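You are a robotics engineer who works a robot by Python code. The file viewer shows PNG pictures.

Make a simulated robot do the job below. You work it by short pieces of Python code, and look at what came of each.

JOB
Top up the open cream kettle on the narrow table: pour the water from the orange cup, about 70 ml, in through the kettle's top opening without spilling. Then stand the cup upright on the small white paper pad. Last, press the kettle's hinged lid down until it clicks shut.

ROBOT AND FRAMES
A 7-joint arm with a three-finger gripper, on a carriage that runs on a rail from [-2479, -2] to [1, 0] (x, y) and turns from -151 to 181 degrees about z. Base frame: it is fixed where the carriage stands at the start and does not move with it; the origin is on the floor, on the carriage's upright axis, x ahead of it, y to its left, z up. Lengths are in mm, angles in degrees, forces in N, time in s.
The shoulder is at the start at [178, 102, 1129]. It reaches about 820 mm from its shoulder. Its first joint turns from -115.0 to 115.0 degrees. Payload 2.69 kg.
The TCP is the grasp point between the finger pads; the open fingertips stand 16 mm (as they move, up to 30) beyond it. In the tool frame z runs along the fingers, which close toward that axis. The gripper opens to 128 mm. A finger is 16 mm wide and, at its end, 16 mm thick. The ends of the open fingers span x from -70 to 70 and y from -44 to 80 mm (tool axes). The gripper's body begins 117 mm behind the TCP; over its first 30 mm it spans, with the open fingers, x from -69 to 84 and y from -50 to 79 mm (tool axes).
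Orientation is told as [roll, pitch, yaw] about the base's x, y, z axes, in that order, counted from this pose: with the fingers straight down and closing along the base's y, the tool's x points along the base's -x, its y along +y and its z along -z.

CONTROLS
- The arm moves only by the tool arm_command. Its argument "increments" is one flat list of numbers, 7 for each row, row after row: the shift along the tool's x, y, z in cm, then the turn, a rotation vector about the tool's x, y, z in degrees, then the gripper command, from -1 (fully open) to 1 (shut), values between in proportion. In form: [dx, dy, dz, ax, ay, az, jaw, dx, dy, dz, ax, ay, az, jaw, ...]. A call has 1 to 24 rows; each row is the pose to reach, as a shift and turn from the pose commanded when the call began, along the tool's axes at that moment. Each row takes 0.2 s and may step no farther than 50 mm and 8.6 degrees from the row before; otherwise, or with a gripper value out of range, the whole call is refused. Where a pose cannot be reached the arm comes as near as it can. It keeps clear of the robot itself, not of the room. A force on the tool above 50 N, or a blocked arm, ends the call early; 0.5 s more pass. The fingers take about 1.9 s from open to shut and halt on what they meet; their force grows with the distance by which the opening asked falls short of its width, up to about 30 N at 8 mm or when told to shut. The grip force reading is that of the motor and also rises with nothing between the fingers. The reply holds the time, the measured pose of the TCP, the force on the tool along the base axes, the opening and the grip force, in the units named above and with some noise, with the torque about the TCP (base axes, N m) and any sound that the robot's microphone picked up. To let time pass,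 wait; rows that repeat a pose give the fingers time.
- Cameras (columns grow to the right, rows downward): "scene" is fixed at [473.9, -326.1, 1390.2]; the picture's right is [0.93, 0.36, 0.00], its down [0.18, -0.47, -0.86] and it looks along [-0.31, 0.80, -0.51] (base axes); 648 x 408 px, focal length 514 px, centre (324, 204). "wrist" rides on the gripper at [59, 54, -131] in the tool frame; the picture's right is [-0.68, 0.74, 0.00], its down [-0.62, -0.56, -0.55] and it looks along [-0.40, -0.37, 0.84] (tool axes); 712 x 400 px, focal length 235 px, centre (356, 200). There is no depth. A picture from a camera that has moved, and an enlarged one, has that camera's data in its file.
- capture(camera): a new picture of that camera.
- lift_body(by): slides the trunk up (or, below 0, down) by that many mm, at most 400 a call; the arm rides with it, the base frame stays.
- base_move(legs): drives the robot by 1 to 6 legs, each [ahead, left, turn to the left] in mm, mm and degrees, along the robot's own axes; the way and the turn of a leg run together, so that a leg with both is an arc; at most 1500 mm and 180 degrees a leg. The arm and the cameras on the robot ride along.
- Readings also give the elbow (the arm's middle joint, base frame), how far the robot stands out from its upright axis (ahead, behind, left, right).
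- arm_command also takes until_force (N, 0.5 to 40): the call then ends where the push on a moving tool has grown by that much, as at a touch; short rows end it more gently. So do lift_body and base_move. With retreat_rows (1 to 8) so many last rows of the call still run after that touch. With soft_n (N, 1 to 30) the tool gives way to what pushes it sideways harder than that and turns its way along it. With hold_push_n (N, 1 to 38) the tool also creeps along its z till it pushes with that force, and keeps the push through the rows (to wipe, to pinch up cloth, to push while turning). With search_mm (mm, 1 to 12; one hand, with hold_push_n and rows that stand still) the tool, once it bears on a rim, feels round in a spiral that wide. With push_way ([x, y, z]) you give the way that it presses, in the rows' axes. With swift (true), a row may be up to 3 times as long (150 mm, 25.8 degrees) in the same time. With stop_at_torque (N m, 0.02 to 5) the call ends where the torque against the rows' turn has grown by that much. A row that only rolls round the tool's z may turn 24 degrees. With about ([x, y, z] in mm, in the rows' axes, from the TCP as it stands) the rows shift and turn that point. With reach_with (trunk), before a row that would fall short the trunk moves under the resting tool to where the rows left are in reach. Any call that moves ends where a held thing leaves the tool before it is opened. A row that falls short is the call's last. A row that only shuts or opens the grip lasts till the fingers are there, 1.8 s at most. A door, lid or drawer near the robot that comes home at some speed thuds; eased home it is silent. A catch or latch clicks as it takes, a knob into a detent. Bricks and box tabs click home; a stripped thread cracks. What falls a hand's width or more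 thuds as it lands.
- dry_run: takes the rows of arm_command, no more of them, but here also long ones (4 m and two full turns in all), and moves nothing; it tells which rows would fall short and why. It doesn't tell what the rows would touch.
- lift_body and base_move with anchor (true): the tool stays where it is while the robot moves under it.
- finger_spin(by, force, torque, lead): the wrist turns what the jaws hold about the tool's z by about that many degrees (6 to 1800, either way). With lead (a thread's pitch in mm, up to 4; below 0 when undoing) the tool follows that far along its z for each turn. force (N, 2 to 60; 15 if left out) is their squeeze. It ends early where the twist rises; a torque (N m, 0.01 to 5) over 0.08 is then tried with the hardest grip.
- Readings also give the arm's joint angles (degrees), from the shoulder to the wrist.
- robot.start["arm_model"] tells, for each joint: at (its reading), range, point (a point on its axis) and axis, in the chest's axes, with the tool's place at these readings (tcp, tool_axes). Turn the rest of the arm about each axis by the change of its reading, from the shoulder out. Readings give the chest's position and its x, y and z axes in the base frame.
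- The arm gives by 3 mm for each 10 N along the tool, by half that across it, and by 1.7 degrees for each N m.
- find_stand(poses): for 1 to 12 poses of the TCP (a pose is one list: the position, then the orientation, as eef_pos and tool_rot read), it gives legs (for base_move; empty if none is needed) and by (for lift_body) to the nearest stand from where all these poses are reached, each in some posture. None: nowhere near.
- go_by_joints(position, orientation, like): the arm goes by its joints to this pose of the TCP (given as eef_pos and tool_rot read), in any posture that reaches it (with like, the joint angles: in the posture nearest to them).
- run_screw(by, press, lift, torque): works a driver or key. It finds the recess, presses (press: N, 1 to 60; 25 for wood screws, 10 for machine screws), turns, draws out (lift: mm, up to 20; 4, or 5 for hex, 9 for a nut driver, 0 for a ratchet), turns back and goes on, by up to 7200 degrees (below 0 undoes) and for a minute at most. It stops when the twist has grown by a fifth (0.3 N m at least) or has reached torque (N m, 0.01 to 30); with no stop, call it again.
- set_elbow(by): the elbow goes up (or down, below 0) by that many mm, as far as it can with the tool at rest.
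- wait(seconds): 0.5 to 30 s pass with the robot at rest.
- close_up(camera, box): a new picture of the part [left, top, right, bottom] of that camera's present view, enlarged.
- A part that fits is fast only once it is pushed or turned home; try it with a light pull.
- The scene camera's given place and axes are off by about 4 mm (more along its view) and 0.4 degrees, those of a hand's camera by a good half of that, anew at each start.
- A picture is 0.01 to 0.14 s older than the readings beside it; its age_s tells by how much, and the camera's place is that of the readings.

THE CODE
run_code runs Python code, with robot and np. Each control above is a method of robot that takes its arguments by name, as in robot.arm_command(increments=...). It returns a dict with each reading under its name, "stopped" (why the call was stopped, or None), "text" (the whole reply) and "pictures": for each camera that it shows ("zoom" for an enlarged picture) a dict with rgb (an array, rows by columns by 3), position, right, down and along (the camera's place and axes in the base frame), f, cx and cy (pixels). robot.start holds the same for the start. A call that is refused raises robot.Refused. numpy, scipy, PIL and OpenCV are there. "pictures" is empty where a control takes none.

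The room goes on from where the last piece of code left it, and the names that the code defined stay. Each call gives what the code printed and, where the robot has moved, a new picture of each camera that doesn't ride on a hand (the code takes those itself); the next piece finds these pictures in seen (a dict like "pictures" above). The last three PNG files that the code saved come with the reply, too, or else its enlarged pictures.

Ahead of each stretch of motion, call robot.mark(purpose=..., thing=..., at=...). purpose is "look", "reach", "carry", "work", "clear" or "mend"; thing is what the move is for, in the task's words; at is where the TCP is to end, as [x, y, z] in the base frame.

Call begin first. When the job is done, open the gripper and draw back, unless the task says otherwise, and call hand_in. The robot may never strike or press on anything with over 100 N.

Request:
begin()

```text
The code runs in /workdir/runs/start0.
clock: 0.0
eef_pos: [482.4, 219.9, 1146.9]
tool_rot: [0.0, -0.1, 0.0]
contact_force: [-1.4, -0.2, -0.4]
ft_torque: [-0.02, -0.02, -0.05]
grip_width: 128.4
grasp_force: 0.1
joint angles: [-40.3, 19.1, 11.3, 86.4, -30.3, 98.9, -9.1]
elbow: [264.5, 134.6, 1424.6]
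trunk travel left (down, up): [-766.0, 224.0]
robot x, y, heading: [1.2, 0.9, 0.2]
stands out: [565.0, 2687.0, 308.0, 219.0]
chest position: [-0.9, -0.1, 1149.0]
chest axes: [[1.0, 0.0, 0.0], [0.0, 1.0, 0.0], [0.0, 0.0, 1.0]]
at 0 s; pictures: scene
```

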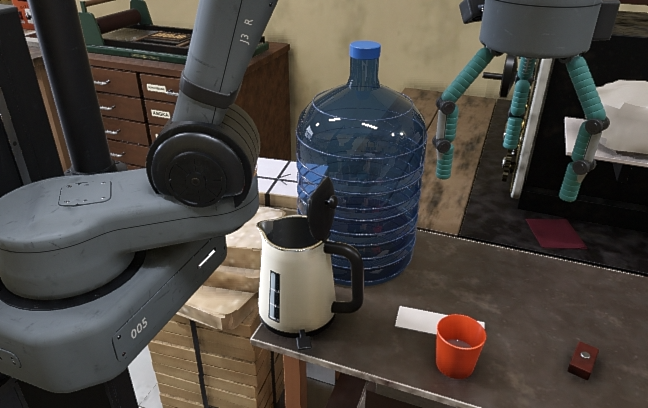

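```python
import json
from PIL import Image
print({k:v for k,v in robot.start.items() if k not in('pictures',)})
sc=robot.start['pictures']['scene']
print({k:v for k,v in sc.items() if k!='rgb'})
w=robot.capture(camera='wrist')
W0=w['pictures']['wrist']
print({k:v for k,v in W0.items() if k!='rgb'})
Image.fromarray(W0['rgb']).resize((1424,800),Image.LANCZOS).save('w0.png')
z=robot.close_up(camera='scene',box=[230,160,390,360])
Z0=z['pictures']['zoom'];print(Z0['rgb'].shape,{k:v for k,v in Z0.items() if k!='rgb'})
Image.fromarray(Z0['rgb']).save('z0.png')
z=robot.close_up(camera='scene',box=[380,290,520,390])
Z1=z['pictures']['zoom'];print(Z1['rgb'].shape,{k:v for k,v in Z1.items() if k!='rgb'})
Image.fromarray(Z1['rgb']).save('z1.png')
```

```text
{'stopped': None, 'text': 'clock: 0.0\neef_pos: [482.4, 219.9, 1146.9]\ntool_rot: [0.0, -0.1, 0.0]\ncontact_force: [-1.4, -0.2, -0.4]\nft_torque: [-0.02, -0.02, -0.05]\ngrip_width: 128.4\ngrasp_force: 0.1\njoint angles: [-40.3, 19.1, 11.3, 86.4, -30.3, 98.9, -9.1]\nelbow: [264.5, 134.6, 1424.6]\ntrunk travel left (down, up): [-766.0, 224.0]\nrobot x, y, heading: [1.2, 0.9, 0.2]\nstands out: [565.0, 2687.0, 308.0, 219.0]\nchest position: [-0.9, -0.1, 1149.0]\nchest axes: [[1.0, 0.0, 0.0], [0.0, 1.0, 0.0], [0.0, 0.0, 1.0]]', 'clock': 0.0, 'eef_pos': [482.4, 219.9, 1146.9], 'tool_rot': [0.0, -0.1, 0.0], 'contact_force': [-1.4, -0.2, -0.4], 'ft_torque': [-0.02, -0.02, -0.05], 'grip_width': 128.4, 'grasp_force': 0.1, 'joint angles': [-40.3, 19.1, 11.3, 86.4, -30.3, 98.9, -9.1], 'elbow': [264.5, 134.6, 1424.6], 'trunk travel left (down, up)': [-766.0, 224.0], 'robot x, y, heading': [1.2, 0.9, 0.2], 'stands out': [565.0, 2687.0, 308.0, 219.0], 'chest position': [-0.9, -0.1, 1149.0], 'chest axes': [[1.0, 0.0, 0.0], [0.0, 1.0, 0.0], [0.0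, 0.0, 1.0]], 'arm_model': {'at': [-40.29, 19.08, 11.31, 86.39, -30.35, 98.85, -9.09], 'range': [[-112.0, 112.0], [-135.0, 135.0], [-18.0, 155.0], [2.0, 147.0], [-164.0, 164.0], [-164.0, 164.0], [-172.0, 172.0]], 'point': [[60.0, 0.0, -100.0], [179.8, 101.5, -20.0], [179.8, 101.5, 0.0], [264.4, 134.4, 274.7], [337.7, 162.8, 299.5], [484.1, 219.6, 278.3], [484.2, 219.6, 208.3]], 'axis': [[0.0, 0.0, -1.0], [0.0, 0.0, -1.0], [-0.3618, 0.9323, 0.0], [-0.3618, 0.9323, 0.0], [0.9239, 0.3585, -0.1341], [0.1371, 0.8548, -0.5006], [0.001, -0.0007, -1.0]], 'slides': [False, False, False, False, False, False, False], 'tcp': [484.4, 219.4, -1.7], 'tool_axes': [[-1.0, -0.0003, -0.001], [-0.0003, 1.0, -0.0007], [0.001, -0.0007, -1.0]]}}
{'position': array([ 473.9, -326.1, 1390.2]), 'right': array([0.9322, 0.3619, 0.    ]), 'down': array([ 0.1844, -0.475 , -0.8605]), 'along': array([-0.3114,  0.8021, -0.5095]), 'f': 513.8, 'cx': 324.0, 'cy': 204.0, 'age_s': 0.041}
{'position': array([ 421.7,  274.1, 1275.3]), 'right': array([0.6771, 0.7358, 0.0012]), 'down': array([ 0.6145, -0.5664,  0.5491]), 'along': array([ 0.4047, -0.3711, -0.8357]), 'f': 234.6, 'cx': 356.0, 'cy': 200.0, 'age_s': 0.023}
(408, 648, 3) {'position': array([ 473.9, -326.1, 1390.2]), 'right': array([0.9322, 0.3619, 0.    ]), 'down': array([ 0.1844, -0.475 , -0.8605]), 'along': array([-0.3114,  0.8021, -0.5095]), 'f': 1048.2, 'cx': 352.6, 'cy': 89.8, 'age_s': 0.041}
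(408, 648, 3) {'position': array([ 473.9, -326.1, 1390.2]), 'right': array([0.9322, 0.3619, 0.    ]), 'down': array([ 0.1844, -0.475 , -0.8605]), 'along': array([-0.3114,  0.8021, -0.5095]), 'f': 2096.5, 'cx': -190.1, 'cy': -350.9, 'age_s': 0.041}
at 0 s; pictures: w0.png, z0.png, z1.png
```

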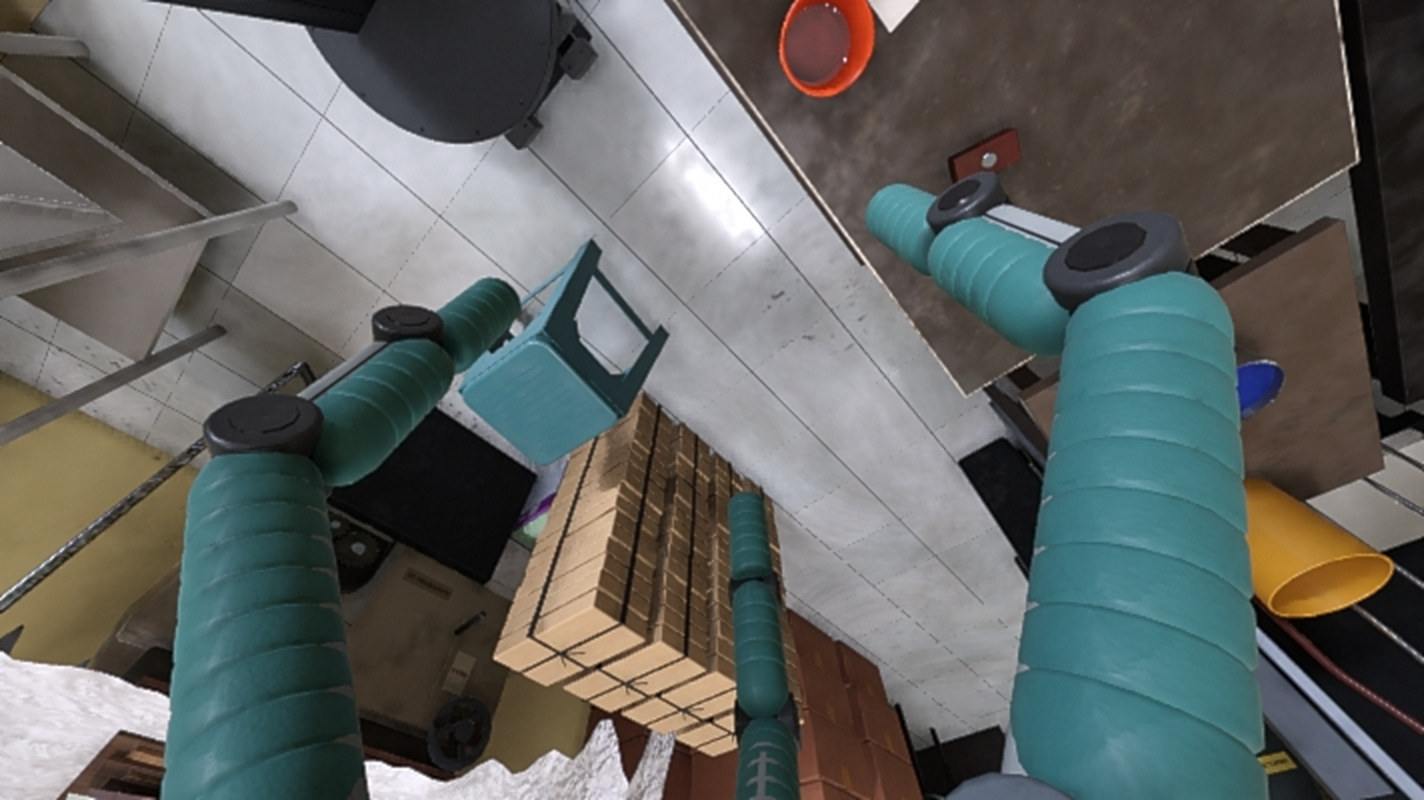

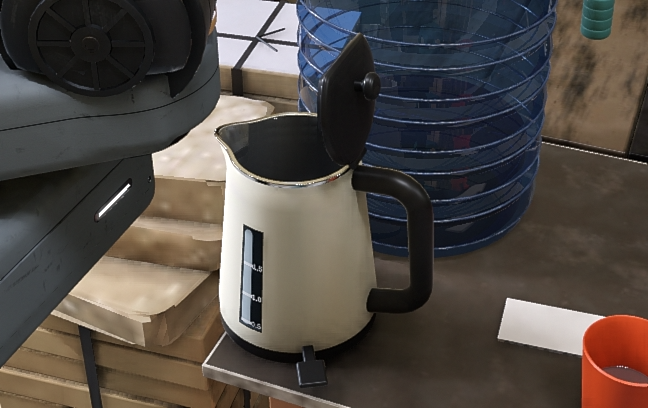

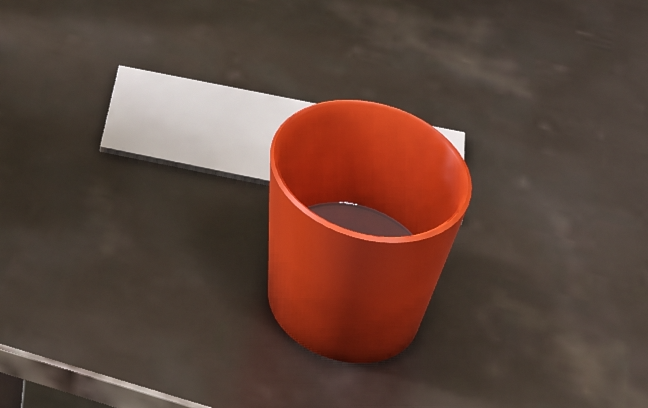

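```python
def zoom(cam,box,name=None,scale=2):
    z=robot.close_up(camera=cam,box=box)['pictures']['zoom']
    if name:
        im=Image.fromarray(z['rgb']); im.resize((im.width*scale,im.height*scale),Image.LANCZOS).save(name)
    return z
def ray(c,u,v):
    d=np.array(c['along'])+np.array(c['right'])*(u-c['cx'])/c['f']+np.array(c['down'])*(v-c['cy'])/c['f']
    return np.array(c['position'],float),d/np.linalg.norm(d)
def proj(c,P):
    P=np.atleast_2d(P)-np.array(c['position'])
    z=P@np.array(c['along'])
    return np.stack([c['cx']+c['f']*(P@np.array(c['right']))/z,c['cy']+c['f']*(P@np.array(c['down']))/z],-1)
def onz(c,u,v,z):
    o,d=ray(c,u,v);return o+d*(z-o[2])/d[2]
def tri(*obs):
    A=np.zeros((3,3));b=np.zeros(3);rs=[]
    for c,u,v in obs:
        o,d=ray(c,u,v);M=np.eye(3)-np.outer(d,d);A+=M;b+=M@o;rs.append((o,M))
    p=np.linalg.solve(A,b)
    return p,[round(float(np.linalg.norm(M@(p-o))),1) for o,M in rs]
np.set_printoptions(precision=2,suppress=True)
WZ0=zoom('wrist',[370,0,530,100],'a.png')
SZ2=zoom('scene',[380,280,620,400],'b.png')
SZ3=zoom('scene',[245,165,365,265],'c.png')
for c in (WZ0,SZ2,SZ3): print(c['rgb'].shape,c['f'],c['cx'],c['cy'])
```

```text
(400, 712, 3) 938.4 -20.0 800.0
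(408, 648, 3) 1387.4 -151.2 -142.8
(408, 648, 3) 2096.5 401.5 159.1
at 0 s; pictures: a.png, b.png, c.png
```

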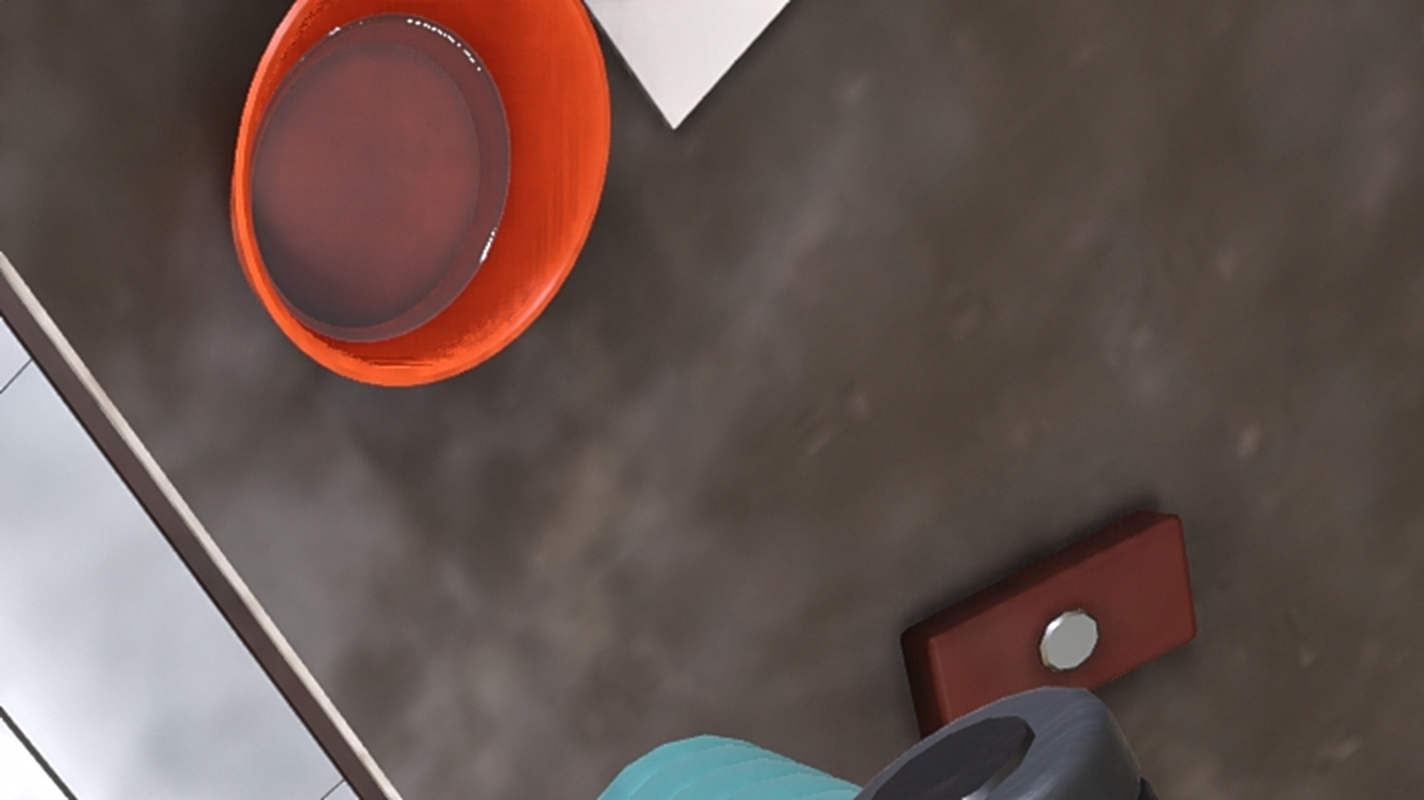

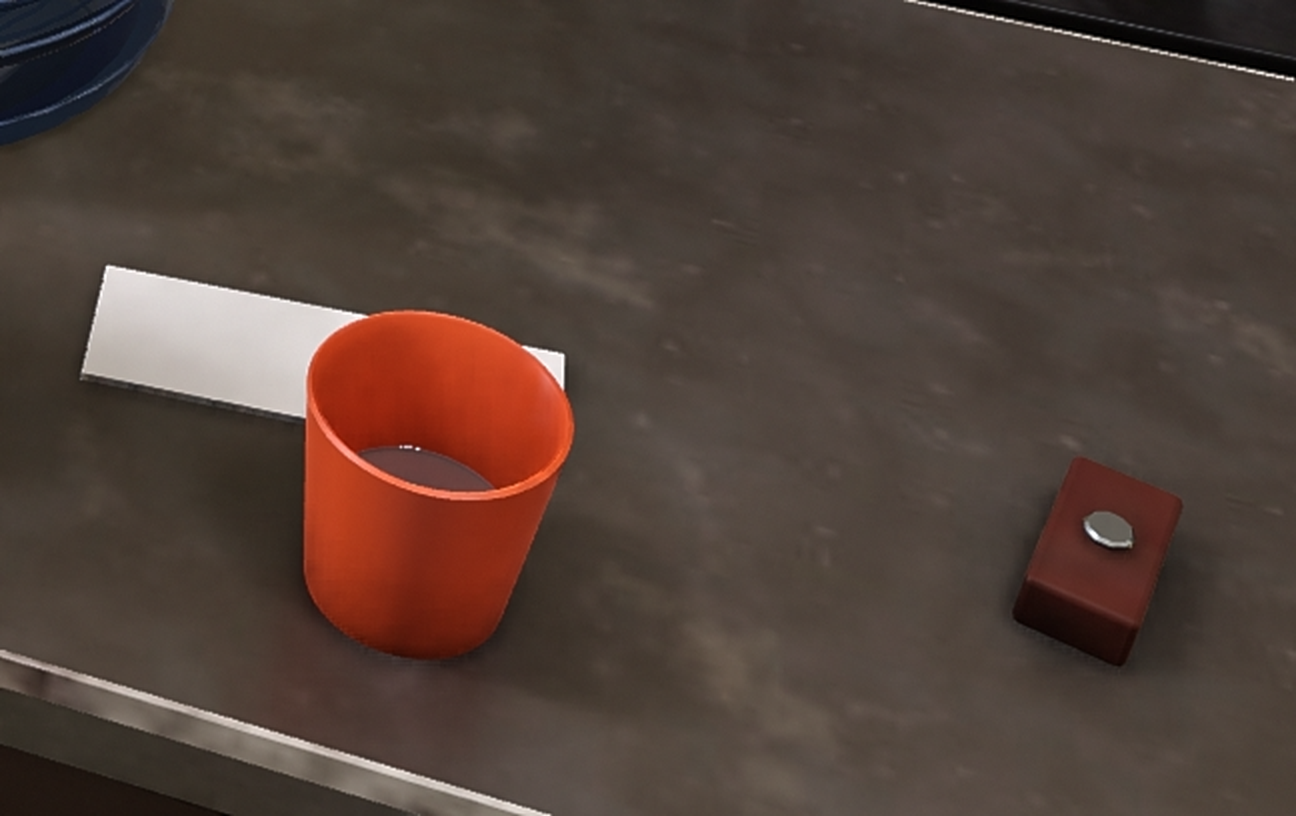

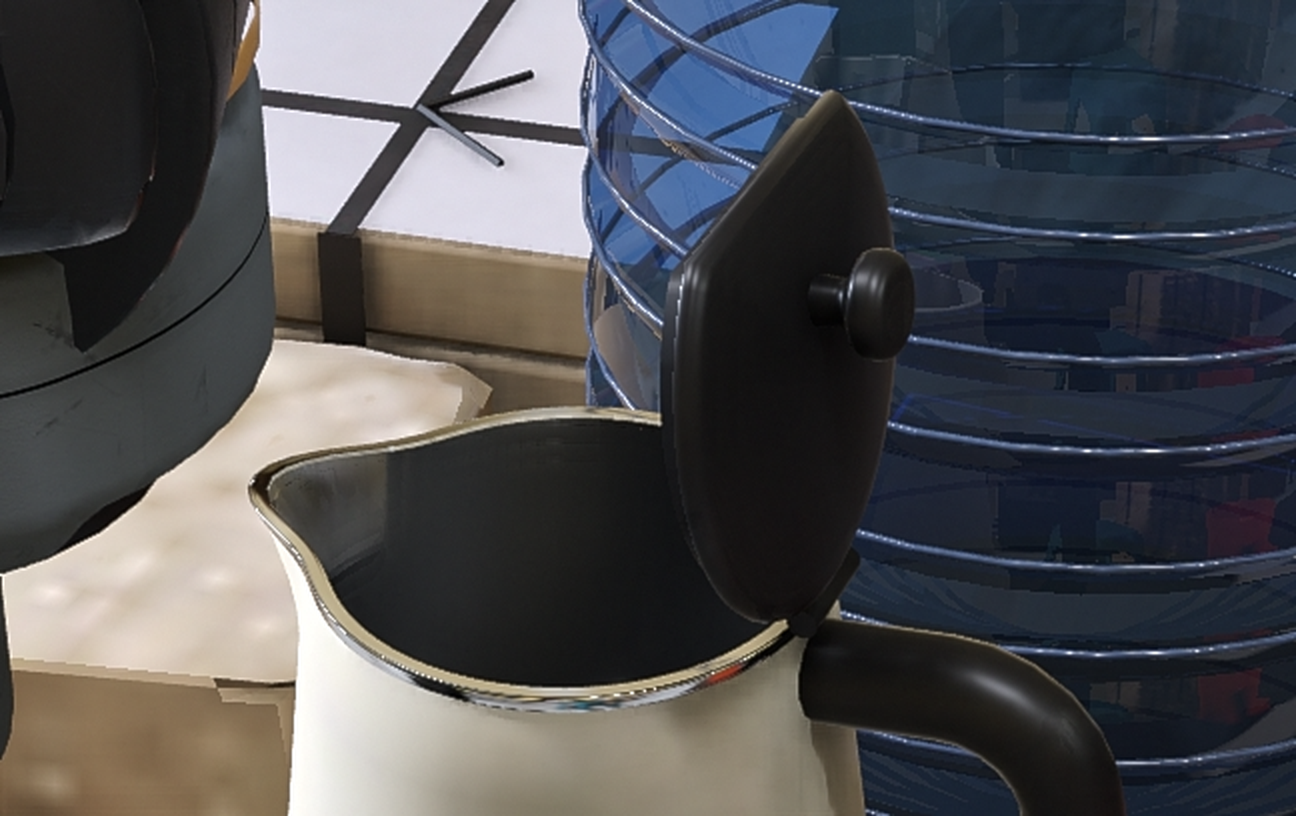

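```python
from scipy.optimize import least_squares
print('dot',tri((WZ0,1070/2,640/2),(SZ2,1109/2,528/2)))
print('blk far right',tri((WZ0,1194/2,636/2),(SZ2,1181/2,499/2)))
print('blk far left',tri((WZ0,1178/2,515/2),(SZ2,1078/2,458/2)))
print('blk near left bottom',tri((WZ0,902/2,637/2),(SZ2,1014/2,617/2)))
rimS=np.array([(307,385),(320,348),(365,317),(415,310),(470,320),(523,346),(562,390),(574,428),(560,466),(520,492),(465,500),(410,490),(360,467),(320,425)])/2
rimW=np.array([(293,0),(255,70),(233,160),(233,220),(255,295),(310,358),(400,387),(480,365),(550,300),(595,210),(610,120),(603,50),(583,0)])/2
def res(p):
    r=[]
    for c,pts in((SZ2,rimS),(WZ0,rimW)):
        for u,v in pts:
            q=onz(c,u,v,p[2]); r.append(np.hypot(q[0]-p[0],q[1]-p[1])-p[3])
    return r
s=least_squares(res,[400,300,850,40]);print('rim',s.x,np.round(s.fun,1))
for zt in (750,760,770,780):
    print(zt,'pad',[onz(SZ2,u/2,v/2,zt) for u,v in((107,266),(82,374),(564,354))],onz(WZ0,674/2,129/2,zt))
    print('  edge',[onz(SZ2,u/2,v/2,zt) for u,v in((0,650),(550,815))],[onz(WZ0,u/2,v/2,zt) for u,v in((0,250),(402,798))])
```

```text
dot (array([677.97, 460.33, 684.74]), [3.3, 3.3])
blk far right (array([702.48, 487.76, 680.87]), [3.3, 3.3])
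blk far left (array([671.06, 497.43, 679.16]), [3.3, 3.3])
blk near left bottom (array([653.57, 431.74, 661.99]), [3.6, 3.6])
rim [-282874.01  -29981.95    1323.15  284901.66] [-4.4 -4.1 -2.7 -1.   0.8  2.6  3.9  4.3  3.9  2.6  0.9 -0.8 -2.4 -3.8
  4.2  3.9  3.3  2.5  1.3 -0.4 -2.2 -3.2 -3.4 -2.9 -2.  -1.  -0.1]
750 pad [array([344.83, 389.84, 750.  ]), array([349.79, 336.76, 750.  ]), array([493.95, 402.52, 750.  ])] [496.68 420.51 750.  ]
  edge [array([355.7 , 219.42, 750.  ]), array([510.1 , 219.33, 750.  ])] [array([411.93, 296.3 , 750.  ]), array([569.74, 295.81, 750.  ])]
760 pad [array([346.85, 378.66, 760.  ]), array([351.73, 326.4 , 760.  ]), array([493.64, 391.14, 760.  ])] [495.26 417.73 760.  ]
  edge [array([357.55, 210.9 , 760.  ]), array([509.53, 210.81, 760.  ])] [array([412.12, 295.87, 760.  ]), array([566.93, 295.4 , 760.  ])]
770 pad [array([348.86, 367.47, 770.  ]), array([353.67, 316.05, 770.  ]), array([493.33, 379.76, 770.  ])] [493.83 414.94 770.  ]
  edge [array([359.4 , 202.38, 770.  ]), array([508.97, 202.29, 770.  ])] [array([412.3 , 295.45, 770.  ]), array([564.11, 294.98, 770.  ])]
780 pad [array([350.88, 356.29, 780.  ]), array([355.61, 305.7 , 780.  ]), array([493.01, 368.38, 780.  ])] [492.4  412.15 780.  ]
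  edge [array([361.24, 193.86, 780.  ]), array([508.4 , 193.78, 780.  ])] [array([412.49, 295.03, 780.  ]), array([561.29, 294.57, 780.  ])]
at 0 s; pictures: none, as the robot has not moved
```

```python
s=least_squares(res,[450,360,750,40]);print('rim',s.x,np.round(s.fun,1))
for zt in (650,655,660,665,670):
    print(zt,'pad',[onz(SZ2,u/2,v/2,zt) for u,v in((107,266),(82,374),(564,354))],onz(WZ0,674/2,129/2,zt))
    print('  edge',[onz(SZ2,u/2,v/2,zt) for u,v in((0,650),(550,815))],[onz(WZ0,u/2,v/2,zt) for u,v in((0,250),(402,798))])
SZ4=zoom('scene',[240,265,370,365],'a.png')
SZ5=zoom('scene',[280,30,440,295],'b.png')
SZ6=zoom('scene',[410,0,648,210],'c.png')
```

```text
rim [461.51 378.21 739.04  42.72] [ 2.1  1.6  1.4  0.7 -0.7 -1.9 -3.5 -3.1 -2.6 -1.8 -0.7  0.2  1.4  1.6
 -3.1 -2.9 -1.8 -0.7  0.5  1.3  2.6  3.3  2.7  1.8  1.1  0.6 -0.2]
650 pad [array([324.67, 501.67, 650.  ]), array([330.4, 440.3, 650. ]), array([497.09, 516.33, 650.  ])] [510.96 448.39 650.  ]
  edge [array([337.24, 304.63, 650.  ]), array([515.75, 304.53, 650.  ])] [array([410.07, 300.52, 650.  ]), array([597.93, 299.94, 650.  ])]
655 pad [array([325.68, 496.08, 655.  ]), array([331.37, 435.12, 655.  ]), array([496.93, 510.64, 655.  ])] [510.24 446.99 655.  ]
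  edge [array([338.16, 300.37, 655.  ]), array([515.47, 300.27, 655.  ])] [array([410.17, 300.31, 655.  ]), array([596.52, 299.73, 655.  ])]
660 pad [array([326.69, 490.49, 660.  ]), array([332.34, 429.94, 660.  ]), array([496.77, 504.95, 660.  ])] [509.53 445.6  660.  ]
  edge [array([339.09, 296.11, 660.  ]), array([515.19, 296.01, 660.  ])] [array([410.26, 300.1 , 660.  ]), array([595.11, 299.53, 660.  ])]
665 pad [array([327.7 , 484.89, 665.  ]), array([333.31, 424.77, 665.  ]), array([496.62, 499.26, 665.  ])] [508.82 444.2  665.  ]
  edge [array([340.01, 291.85, 665.  ]), array([514.9 , 291.75, 665.  ])] [array([410.35, 299.89, 665.  ]), array([593.7 , 299.32, 665.  ])]
670 pad [array([328.7, 479.3, 670. ]), array([334.28, 419.59, 670.  ]), array([496.46, 493.57, 670.  ])] [508.1  442.81 670.  ]
  edge [array([340.93, 287.59, 670.  ]), array([514.62, 287.49, 670.  ])] [array([410.44, 299.68, 670.  ]), array([592.29, 299.12, 670.  ])]
at 0 s; pictures: a.png, b.png, c.png
```

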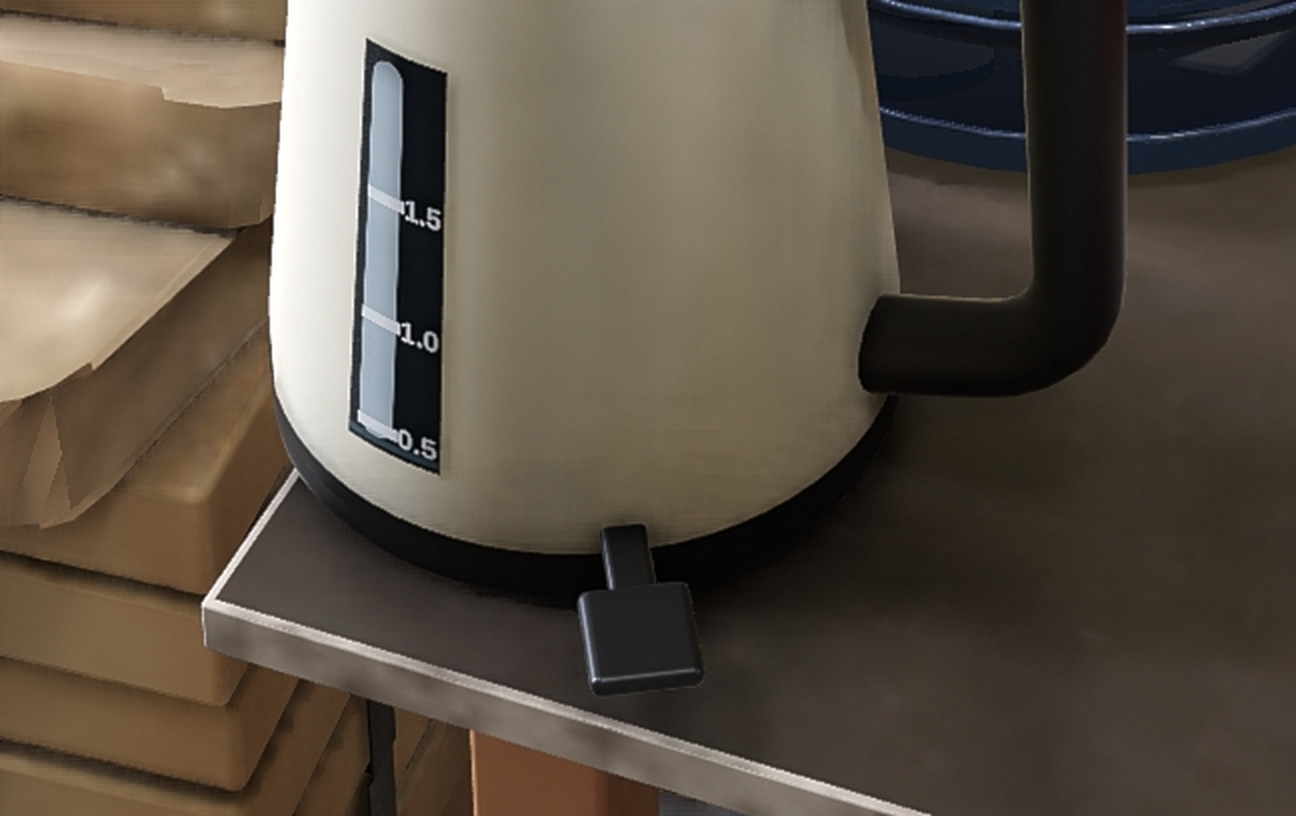

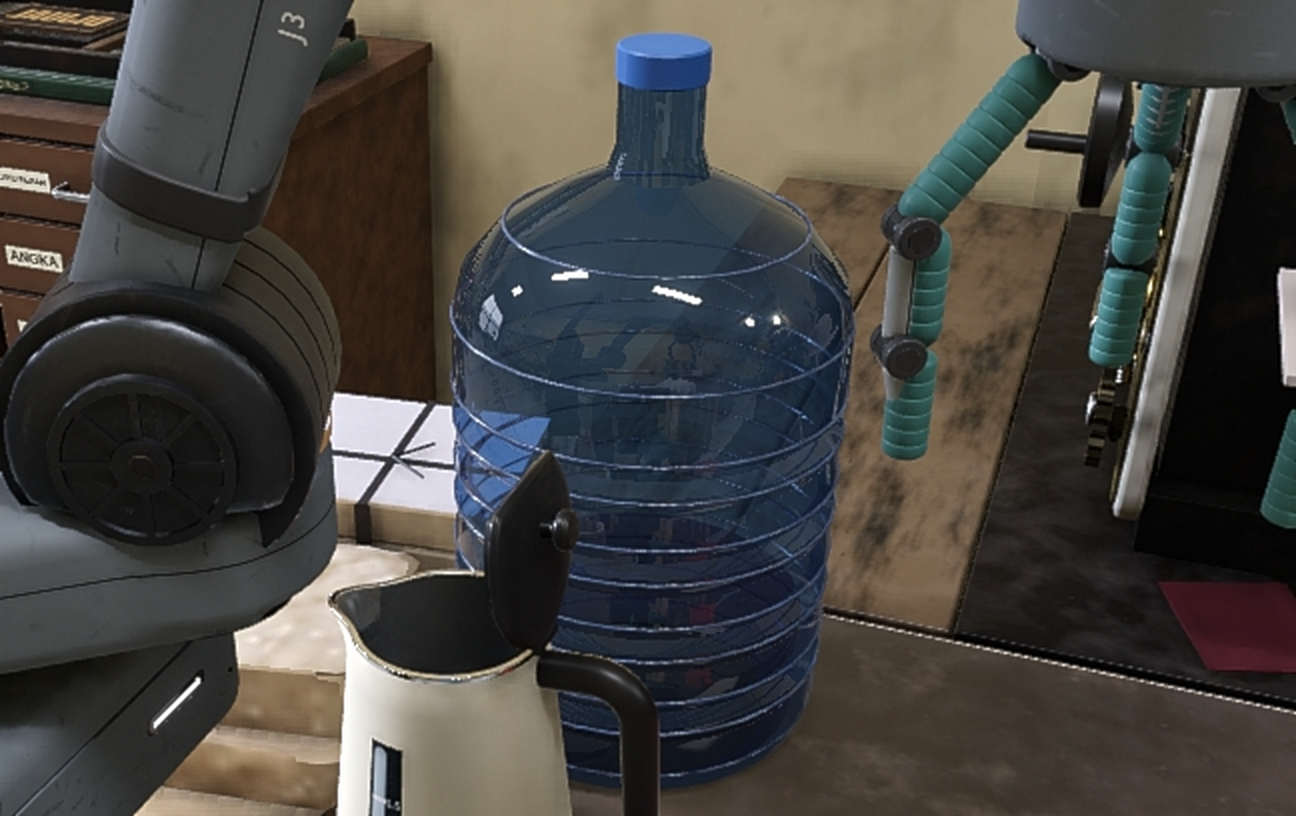

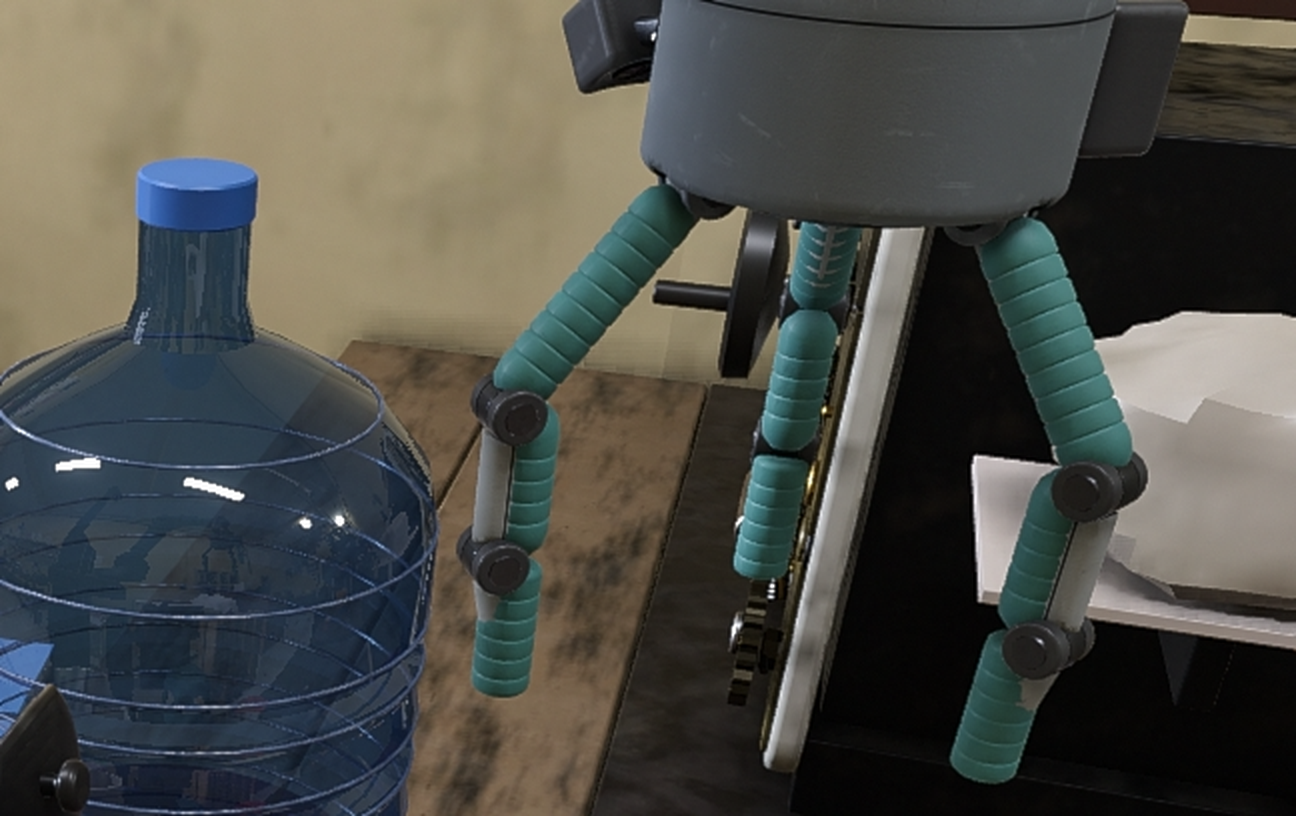

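```python
from scipy.spatial.transform import Rotation as Rot
R0=np.diag([-1.,1,-1])
def Rof(rpy): return Rot.from_euler('xyz',rpy,degrees=True).as_matrix()@R0
def rpyof(R): return Rot.from_matrix(R@R0.T).as_euler('xyz',degrees=True)
P0=np.array(robot.start['eef_pos']);Rs=Rof(robot.start['tool_rot'])
tips=np.array([[72*np.cos(a),72*np.sin(a),16] for a in np.radians([90,210,330])])
print(proj(SZ6,P0+tips@Rs.T)*2)
print(proj(W0,P0+tips@Rs.T)*2)
def circ(c,pts,z):
    Q=np.array([onz(c,u,v,z)[:2] for u,v in pts])
    s=least_squares(lambda p:np.hypot(Q[:,0]-p[0],Q[:,1]-p[1])-p[2],[*Q.mean(0)+[0,20],50])
    return s.x,round(float(np.std(s.fun)),2)
for z in(730,735,740,745): print(z,circ(SZ2,rimS,z),circ(WZ0,rimW,z))
cb=np.array([(306,585),(320,612),(350,638),(390,655),(430,660),(465,654),(490,638)])/2
print('cup bottom',circ(SZ2,cb,655))
kb=np.array([(297,470),(330,512),(380,548),(440,576),(500,590),(560,596),(720,571),(790,528),(850,472),(885,425)])/2
print('kettle base',circ(SZ4,kb,655),circ(SZ4,kb,660))
kb2=np.array([(275,395),(300,445),(350,495),(420,531),(500,551),(570,554),(680,541),(760,512),(830,465),(880,405)])/2
print('kettle body bottom',circ(SZ4,kb2,670),circ(SZ4,kb2,675))
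kr=np.array([(345,625),(390,660),(450,683),(520,695),(580,696),(650,686),(720,664),(775,632),(650,416),(590,412),(530,415),(480,424)])/2
for z in(830,840,850,860,870): print('kettle rim',z,circ(SZ3,kr,z),'spout',onz(SZ3,252/2,490/2,z),'hinge',onz(SZ3,803/2,626/2,z+3),onz(SZ3,851/2,556/2,z+3))
print('table corner',onz(SZ4,203/2,601/2,655),onz(SZ4,297/2,470/2,655), onz(SZ5,1296/2,712/2,655))
bb=np.array([(575,779),(630,787),(690,783),(750,763),(790,735),(808,700)])/2
print('bottle',circ(SZ5,bb,655))
for z in (1080,1100,1120,1140): print(onz(SZ5,664/2,46/2,z))
```

```text
[[ 776.69  572.71]
 [1001.13  768.96]
 [ 517.87  689.  ]]
[[894.89 223.84]
 [750.66 509.3 ]
 [505.35 310.61]]
730 (array([458.71, 387.66,  42.91]), 0.3) (array([465.29, 379.42,  43.39]), 0.24)
735 (array([458.82, 382.26,  42.58]), 0.3) (array([464.89, 378.45,  43.  ]), 0.23)
740 (array([458.94, 376.85,  42.26]), 0.3) (array([464.49, 377.49,  42.6 ]), 0.23)
745 (array([459.05, 371.44,  41.93]), 0.3) (array([464.09, 376.52,  42.2 ]), 0.23)
cup bottom (array([458.25, 378.84,  33.93]), 0.12)
kettle base (array([129.52, 405.92,  78.02]), 0.69) (array([131.86, 400.94,  77.49]), 0.69)
kettle body bottom (array([130.11, 405.58,  79.55]), 0.29) (array([132.5, 400.5,  79. ]), 0.29)
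kettle rim 830 (array([118.4 , 435.31,  61.15]), 0.25) spout [ 35.47 429.82 830.  ] hinge [184.08 420.41 833.  ] [184.2  451.67 833.  ]
kettle rim 840 (array([124.75, 421.71,  60.06]), 0.25) spout [ 43.3  416.32 840.  ] hinge [189.28 407.01 843.  ] [189.4  437.71 843.  ]
kettle rim 850 (array([131.09, 408.12,  58.96]), 0.24) spout [ 51.12 402.83 850.  ] hinge [194.48 393.61 853.  ] [194.6  423.75 853.  ]
kettle rim 860 (array([137.44, 394.53,  57.87]), 0.24) spout [ 58.95 389.34 860.  ] hinge [199.69 380.22 863.  ] [199.8  409.79 863.  ]
kettle rim 870 (array([143.78, 380.94,  56.78]), 0.23) spout [ 66.77 375.84 870.  ] hinge [204.89 366.82 873.  ] [205.   395.83 873.  ]
table corner [ 77.32 299.91 655.  ] [ 77.98 347.51 655.  ] [663.62 794.64 655.  ]
bottle (array([171.99, 658.42, 139.79]), 0.43)
[  99.06  921.95 1080.  ]
[ 123.23  841.49 1100.  ]
[ 147.4   761.02 1120.  ]
[ 171.56  680.55 1140.  ]
at 0 s; pictures: none, as the robot has not moved
```

```python
def ony(c,u,v,y):
    o,d=ray(c,u,v);return o+d*(y-o[1])/d[1]
for n,(u,v) in dict(tip=(833,92),knobtop=(890,303),knobbase=(822,300),hinge=(827,591),handle=(1000,670)).items(): print(n,ony(SZ3,u/2,v/2,408))
def pour_pose(lip,tilt,yaw,depth=12,rr=42.5):
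    R=Rot.from_euler('z',yaw,degrees=True).as_matrix()@Rot.from_euler('x',tilt,degrees=True).as_matrix()@R0
    lip_t=np.array([0,-rr,-depth])
    return np.array(lip)-R@lip_t,R
def pl(p,R): return [*map(float,p),*map(float,rpyof(R))]
for yaw in(-20,-10,0,10,20,30):
    pp=[pl(*pour_pose([122,410,890],t,yaw)) for t in(45,70,90,103)]
    cupp=[[462,378,727,0,0,yaw],[417,470,731,0,0,yaw]]
    for nm,ps in(('pour',pp),('all',pp+cupp)):
        r=robot.find_stand(poses=ps);print(yaw,nm,r['text'])
print(pp)
```

```text
tip [195.69 408.   980.78]
knobtop [209.04 408.   932.02]
knobbase [193.33 408.   929.44]
hinge [194.73 408.   853.36]
handle [236.38 408.   842.21]
-20 pour legs: []
by: -300.0
-20 all legs: []
by: -300.0
-10 pour legs: [[-150.0, -0.1, 0.0]]
by: 100.0
-10 all legs: None
by: None
0 pour legs: [[-75.7, -0.1, 0.0]]
by: 100.0
0 all legs: None
by: None
10 pour legs: []
by: 100.0
10 all legs: []
by: 100.0
20 pour legs: []
by: 100.0
20 all legs: []
by: 100.0
30 pour legs: []
by: 100.0
30 all legs: [[0.0, 0.0, -15.0]]
by: 0.0
[[102.73134021266658, 443.3742977454208, 911.5667568261897, 45.00000000000001, 0.0, 29.999999999999996], [109.0939162296141, 432.3539928170485, 925.832694663493, 70.0, 0.0, 29.999999999999996], [116.0, 420.39230484541326, 932.5, 90.0, 0.0, 29.999999999999996], [120.93398951609572, 411.8463843195233, 934.1101404054989, 103.0, -1.2722218725854067e-14, 29.999999999999986]]
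at 0 s; pictures: scene
```

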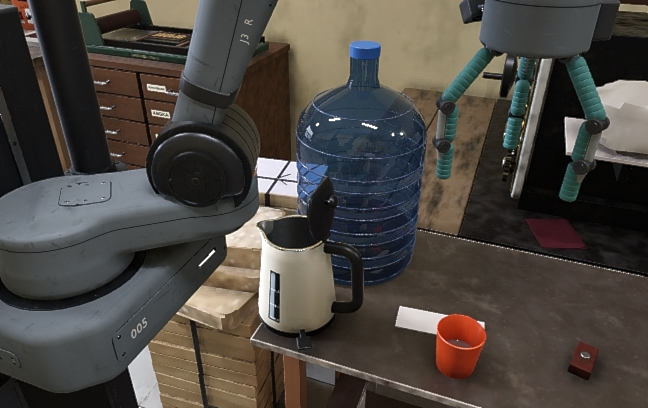

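```python
print('lid near edge',[ony(SZ3,u/2,v/2,y) for u,v,y in((682,330,349),(682,400,349),(664,340,356))])
AM=robot.start['arm_model']
q0=np.array(AM['at']);PT=np.array(AM['point']);AX=np.array(AM['axis']);AX/=np.linalg.norm(AX,axis=1)[:,None];RG=np.array(AM['range'])
def fk(q):
    R=np.eye(3);t=np.zeros(3);pts=[]
    for i in range(7):
        pts.append(R@PT[i]+t)
        Ri=Rot.from_rotvec(AX[i]*np.radians(q[i]-q0[i])).as_matrix()
        t=t+R@(PT[i]-Ri@PT[i]);R=R@Ri
    return R@np.array(AM['tcp'])+t,R@np.array(AM['tool_axes']).T,np.array(pts)
def ik(p,R,qs,w=0.02):
    def f(q):
        a,b,_=fk(q);return np.r_[a-p,300*Rot.from_matrix(b@R.T).as_rotvec(),w*(q-qs)]
    s=least_squares(f,np.clip(qs,RG[:,0]+.01,RG[:,1]-.01),bounds=(RG[:,0],RG[:,1]))
    return s.x,np.linalg.norm(s.fun[:6])
def rows_from(p0,Rr,poses,jaws):
    out=[]
    if np.isscalar(jaws): jaws=[jaws]*len(poses)
    for (p,R),j in zip(poses,jaws):
        out+=[*map(float,Rr.T@(np.array(p)-p0)/10),*map(float,Rot.from_matrix(Rr.T@R).as_rotvec(degrees=True)),float(j)]
    return out
yaw=-12
for bx,dz in((0,0),(-100,0),(-100,60),(-200,0),(-300,0),(-350,0)):
    sh=np.array([-bx,0,-dz])
    seq=[(np.array([462,378,744.])+(sh if bx>-150 else 0),Rof([0,0,yaw])),(np.array([462,300,950.]),Rof([0,0,yaw]))]
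    for t,l in((10,[110,330,990]),(35,[110,415,930]),(60,[110,418,895]),(80,[110,418,890]),(102,[110,418,890])):
        p,R=pour_pose(l,t,yaw,-5);seq.append((p+sh,R))
    print(bx,dz,robot.dry_run(increments=rows_from(P0,Rs,seq,-1))['text'])
    q=q0.copy()
    for p,R in seq:
        q,e=ik(p-[0,0,1149],R,q);print('   ',q.round(0),round(e,1))
```

```text
lid near edge [array([185.36, 349.  , 952.91]), array([185.09, 349.  , 936.08]), array([178.29, 356.  , 945.09])]
0 0 would fall short: row 5, 6, 7 (row 5: joint 2, 7 at its end (1 is at the shoulder); short by 28.0 mm and 26.0 degrees; the last pose is in reach with the trunk moved by 50.0 mm; with reach_with the robot looks for a place from which the rows are in reach)
    [-66.  32.  69.  86.  -7.  29.  39.] 0.0
    [-64.  38.  32. 104. -13.  51.  24.] 0.0
    [-107.   45.   -3.  144.   -3.   34.   60.] 0.0
    [-112.   52.   15.  147.  -42.  -17.  123.] 38.3
    [-112.   95.   73.  147.  -29. -101.   88.] 92.2
    [-112.  111.  103.  147.  -38. -123.   64.] 33.7
    [-112.  122.  114.  132.  -60. -119.   64.] 0.0
-100 0 would fall short: row 5, 6, 7 (row 5: joint 2, 7 at its end (1 is at the shoulder); short by 24.0 mm and 22.0 degrees; another posture of the arm reaches the last pose; with reach_with the robot looks for a place from which the rows are in reach)
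    [-50.  17.  80.  56. -14.  52.  31.] 0.0
    [-60.  33.  31. 106. -13.  50.  26.] 0.0
    [-88.  38.   1. 139.  -0.  36.  45.] 0.0
    [-112.   74.   21.  144.  113.   29.  -74.] 0.1
    [-112.   97.   53.  147.   98.   83. -131.] 28.1
    [-112.  110.   78.  146.   70.  113. -169.] 0.0
    [-112.  119.   97.  121.   42.  125. -172.] 16.5
-100 60 would fall short: row 5, 6, 7 (row 5: joint 2, 7 at its end (1 is at the shoulder); short by 28.0 mm and 26.0 degrees; another posture of the arm reaches the last pose; with reach_with the robot looks for a place from which the rows are in reach)
    [-47.  13.  92.  44. -14.  52.  32.] 0.0
    [-60.  33.  31. 106. -13.  50.  26.] 0.0
    [-88.  39.  13. 145.  16.  16.  38.] 0.0
    [-112.   74.   36.  144.  130.   41. -100.] 0.1
    [-112.   95.   68.  147.  100.   97. -150.] 3.6
    [-112.  110.   90.  134.   70.  113. -169.] 0.0
    [-112.  117.  109.  106.   42.  129. -172.] 7.2
-200 0 every row is in reach
    [-66.  32.  69.  86.  -7.  29.  39.] 0.0
    [-64.  38.  32. 104. -13.  51.  24.] 0.0
    [-79.  42.  11. 125.   0.  42.  30.] 0.0
    [-112.   85.   31.  122.   74.   31.  -44.] 0.1
    [-112.  101.   50.  133.   95.   72. -112.] 0.0
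    [-112.  111.   70.  126.   74.  101. -137.] 0.0
    [-112.  114.   92.  106.   48.  132. -156.] 0.0
-300 0 every row is in reach
    [-66.  32.  69.  86.  -7.  29.  39.] 0.0
    [-64.  38.  32. 104. -13.  51.  24.] 0.0
    [-69.  38.  22. 108.  -3.  50.  22.] 0.0
    [-99.  77.  38. 105.  54.  38. -31.] 0.0
    [-112.  104.   55.  106.   81.   65.  -86.] 0.0
    [-112.  111.   71.  100.   73.   94. -110.] 0.0
    [-112.  113.   93.   80.   58.  125. -127.] 0.0
-350 0 every row is in reach
    [-66.  32.  69.  86.  -7.  29.  39.] 0.0
    [-64.  38.  32. 104. -13.  51.  24.] 0.0
    [-64.  35.  28.  98.  -5.  56.  20.] 0.0
    [-88.  68.  41.  99.  48.  40. -27.] 0.0
    [-104.   97.   58.   97.   75.   65.  -79.] 0.0
    [-106.  106.   74.   89.   71.   92. -101.] 0.0
    [-105.  107.   96.   68.   60.  122. -116.] 0.0
at 0 s; pictures: scene
```

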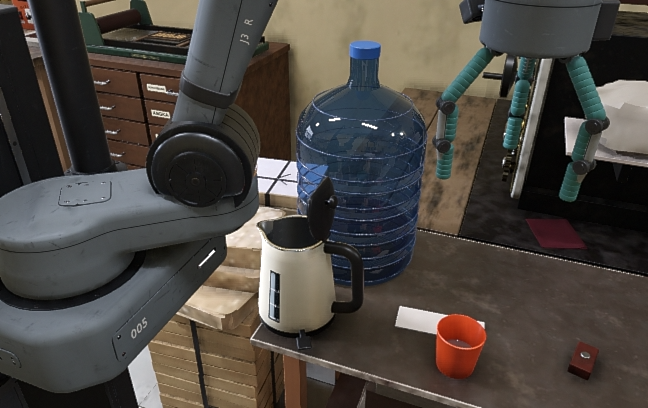

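```python
from scipy.spatial.transform import Slerp
Pc=P0.copy();Rc=Rs.copy();JAW=-1.0
def brief(r): print({k:r.get(k) for k in('stopped','clock','eef_pos','tool_rot','contact_force','ft_torque','grip_width','grasp_force','joint angles','robot x, y, heading','chest position')}, [l for l in r['text'].split('\n') if 'sound' in l.lower() or 'click' in l.lower() or 'short' in l.lower()])
def run(poses,jaws=None,dry=False,**kw):
    global Pc,Rc,JAW,last
    if jaws is None: jaws=JAW
    inc=rows_from(Pc,Rc,poses,jaws)
    if dry: return robot.dry_run(increments=inc)['text']
    r=robot.arm_command(increments=inc,**kw);last=r
    JAW=inc[-1]
    if r['stopped']: Pc=np.array(r['eef_pos']);Rc=Rof(r['tool_rot'])
    else: Pc=np.array(poses[-1][0],float);Rc=poses[-1][1]
    brief(r);return r
def ease(n): 
    t=np.arange(1,n+1)/n;return t*t*(3-2*t)
def bez(C,n,Ra,Rb):
    C=np.array(C,float);u=np.linspace(0,1,400);Q=np.repeat(C[None],400,0)
    while Q.shape[1]>1: Q=Q[:,:-1]*(1-u)[:,None,None]+Q[:,1:]*u[:,None,None]
    Q=Q[:,0];L=np.r_[0,np.cumsum(np.linalg.norm(np.diff(Q,axis=0),axis=1))];s=ease(n)
    sl=Slerp([0,1],Rot.from_matrix([Ra,Rb]))
    return [(np.array([np.interp(a*L[-1],L,Q[:,k]) for k in range(3)]),sl(min(a,1)).as_matrix()) for a in s]
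def steps(poses):
    ps=[(Pc,Rc)]+list(poses)
    return max(np.linalg.norm(a[0]-b[0]) for a,b in zip(ps,ps[1:])),max(np.degrees(Rot.from_matrix(a[1].T@b[1]).magnitude()) for a,b in zip(ps,ps[1:]))
def jaw_of(w): return 1-2*w/128.4
def save(c,name,scale=2):
    im=Image.fromarray(c['rgb']); im.resize((im.width*scale,im.height*scale),Image.LANCZOS).save(name)
path=bez([Pc,[466,365,1000],[464.5,377.5,805]],13,Rc,Rof([0,0,0]))
print(steps(path),run(path,dry=True))
robot.mark(purpose='reach',thing='orange cup',at=[464.5,377.5,744])
r=run(path,list(np.linspace(-1,jaw_of(114),13)))
print(r['pictures'].keys())
W1=robot.capture(camera='wrist')['pictures']['wrist'];save(W1,'a.png');POSE1=(np.array(r['eef_pos']),Rof(r['tool_rot']))
```

```text
(np.float64(44.385004459809146), np.float64(0.01151570323167955)) every row is in reach
{'stopped': None, 'clock': 3.2, 'eef_pos': [463.8, 375.5, 805.7], 'tool_rot': [-0.1, 0.1, 0.2], 'contact_force': [0.7, -0.8, 1.6], 'ft_torque': [0.03, 0.0, 0.01], 'grip_width': 112.7, 'grasp_force': 0.0, 'joint angles': [-56.8, 19.3, 57.4, 94.3, -8.5, 32.9, 29.0], 'robot x, y, heading': [1.2, 0.9, 0.2], 'chest position': [-0.8, 0.0, 1149.0]} []
dict_keys([])
at 3 s; pictures: scene, a.png
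```

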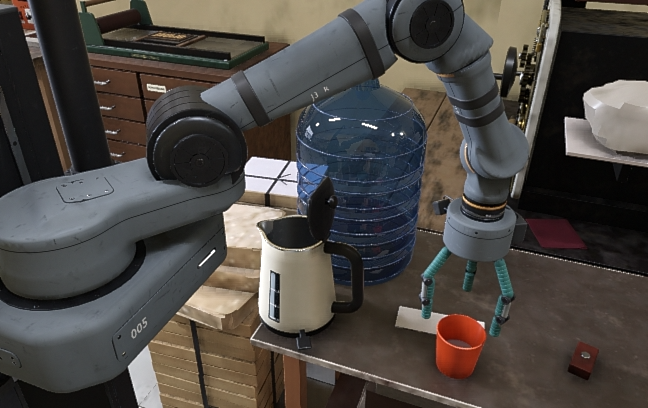

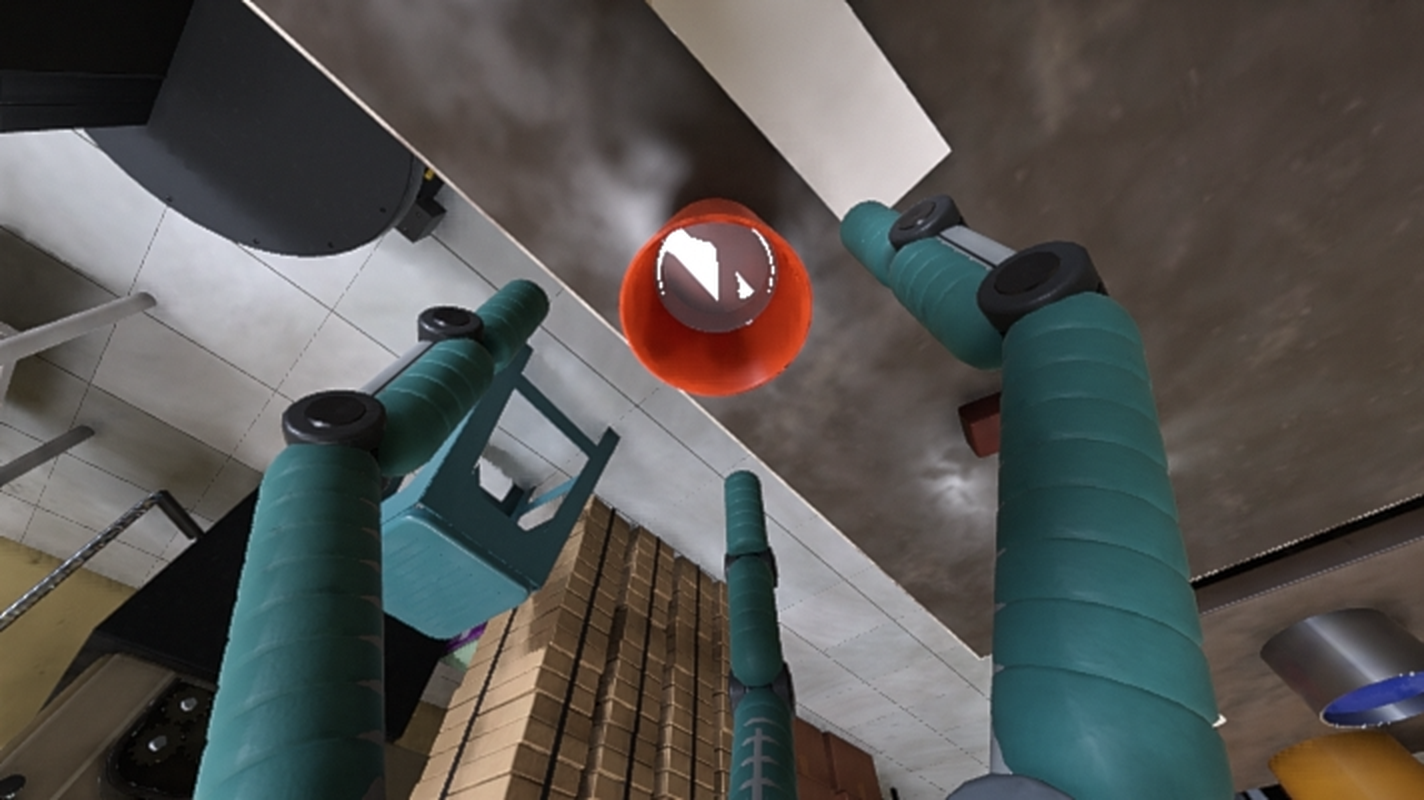

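```python
WZ1=zoom('wrist',[290,90,430,210],'a.png')
WZ2=zoom('wrist',[300,0,500,115],'b.png')
SZ7=zoom('scene',[385,190,545,385],'c.png')
print(WZ1['position'],W1['position'],WZ1['along'],W1['along'])
```

```text
[402.2 430.3 933.2] [402.2 430.3 933.2] [ 0.41 -0.37 -0.84] [ 0.41 -0.37 -0.84]
at 3 s; pictures: a.png, b.png, c.png
```

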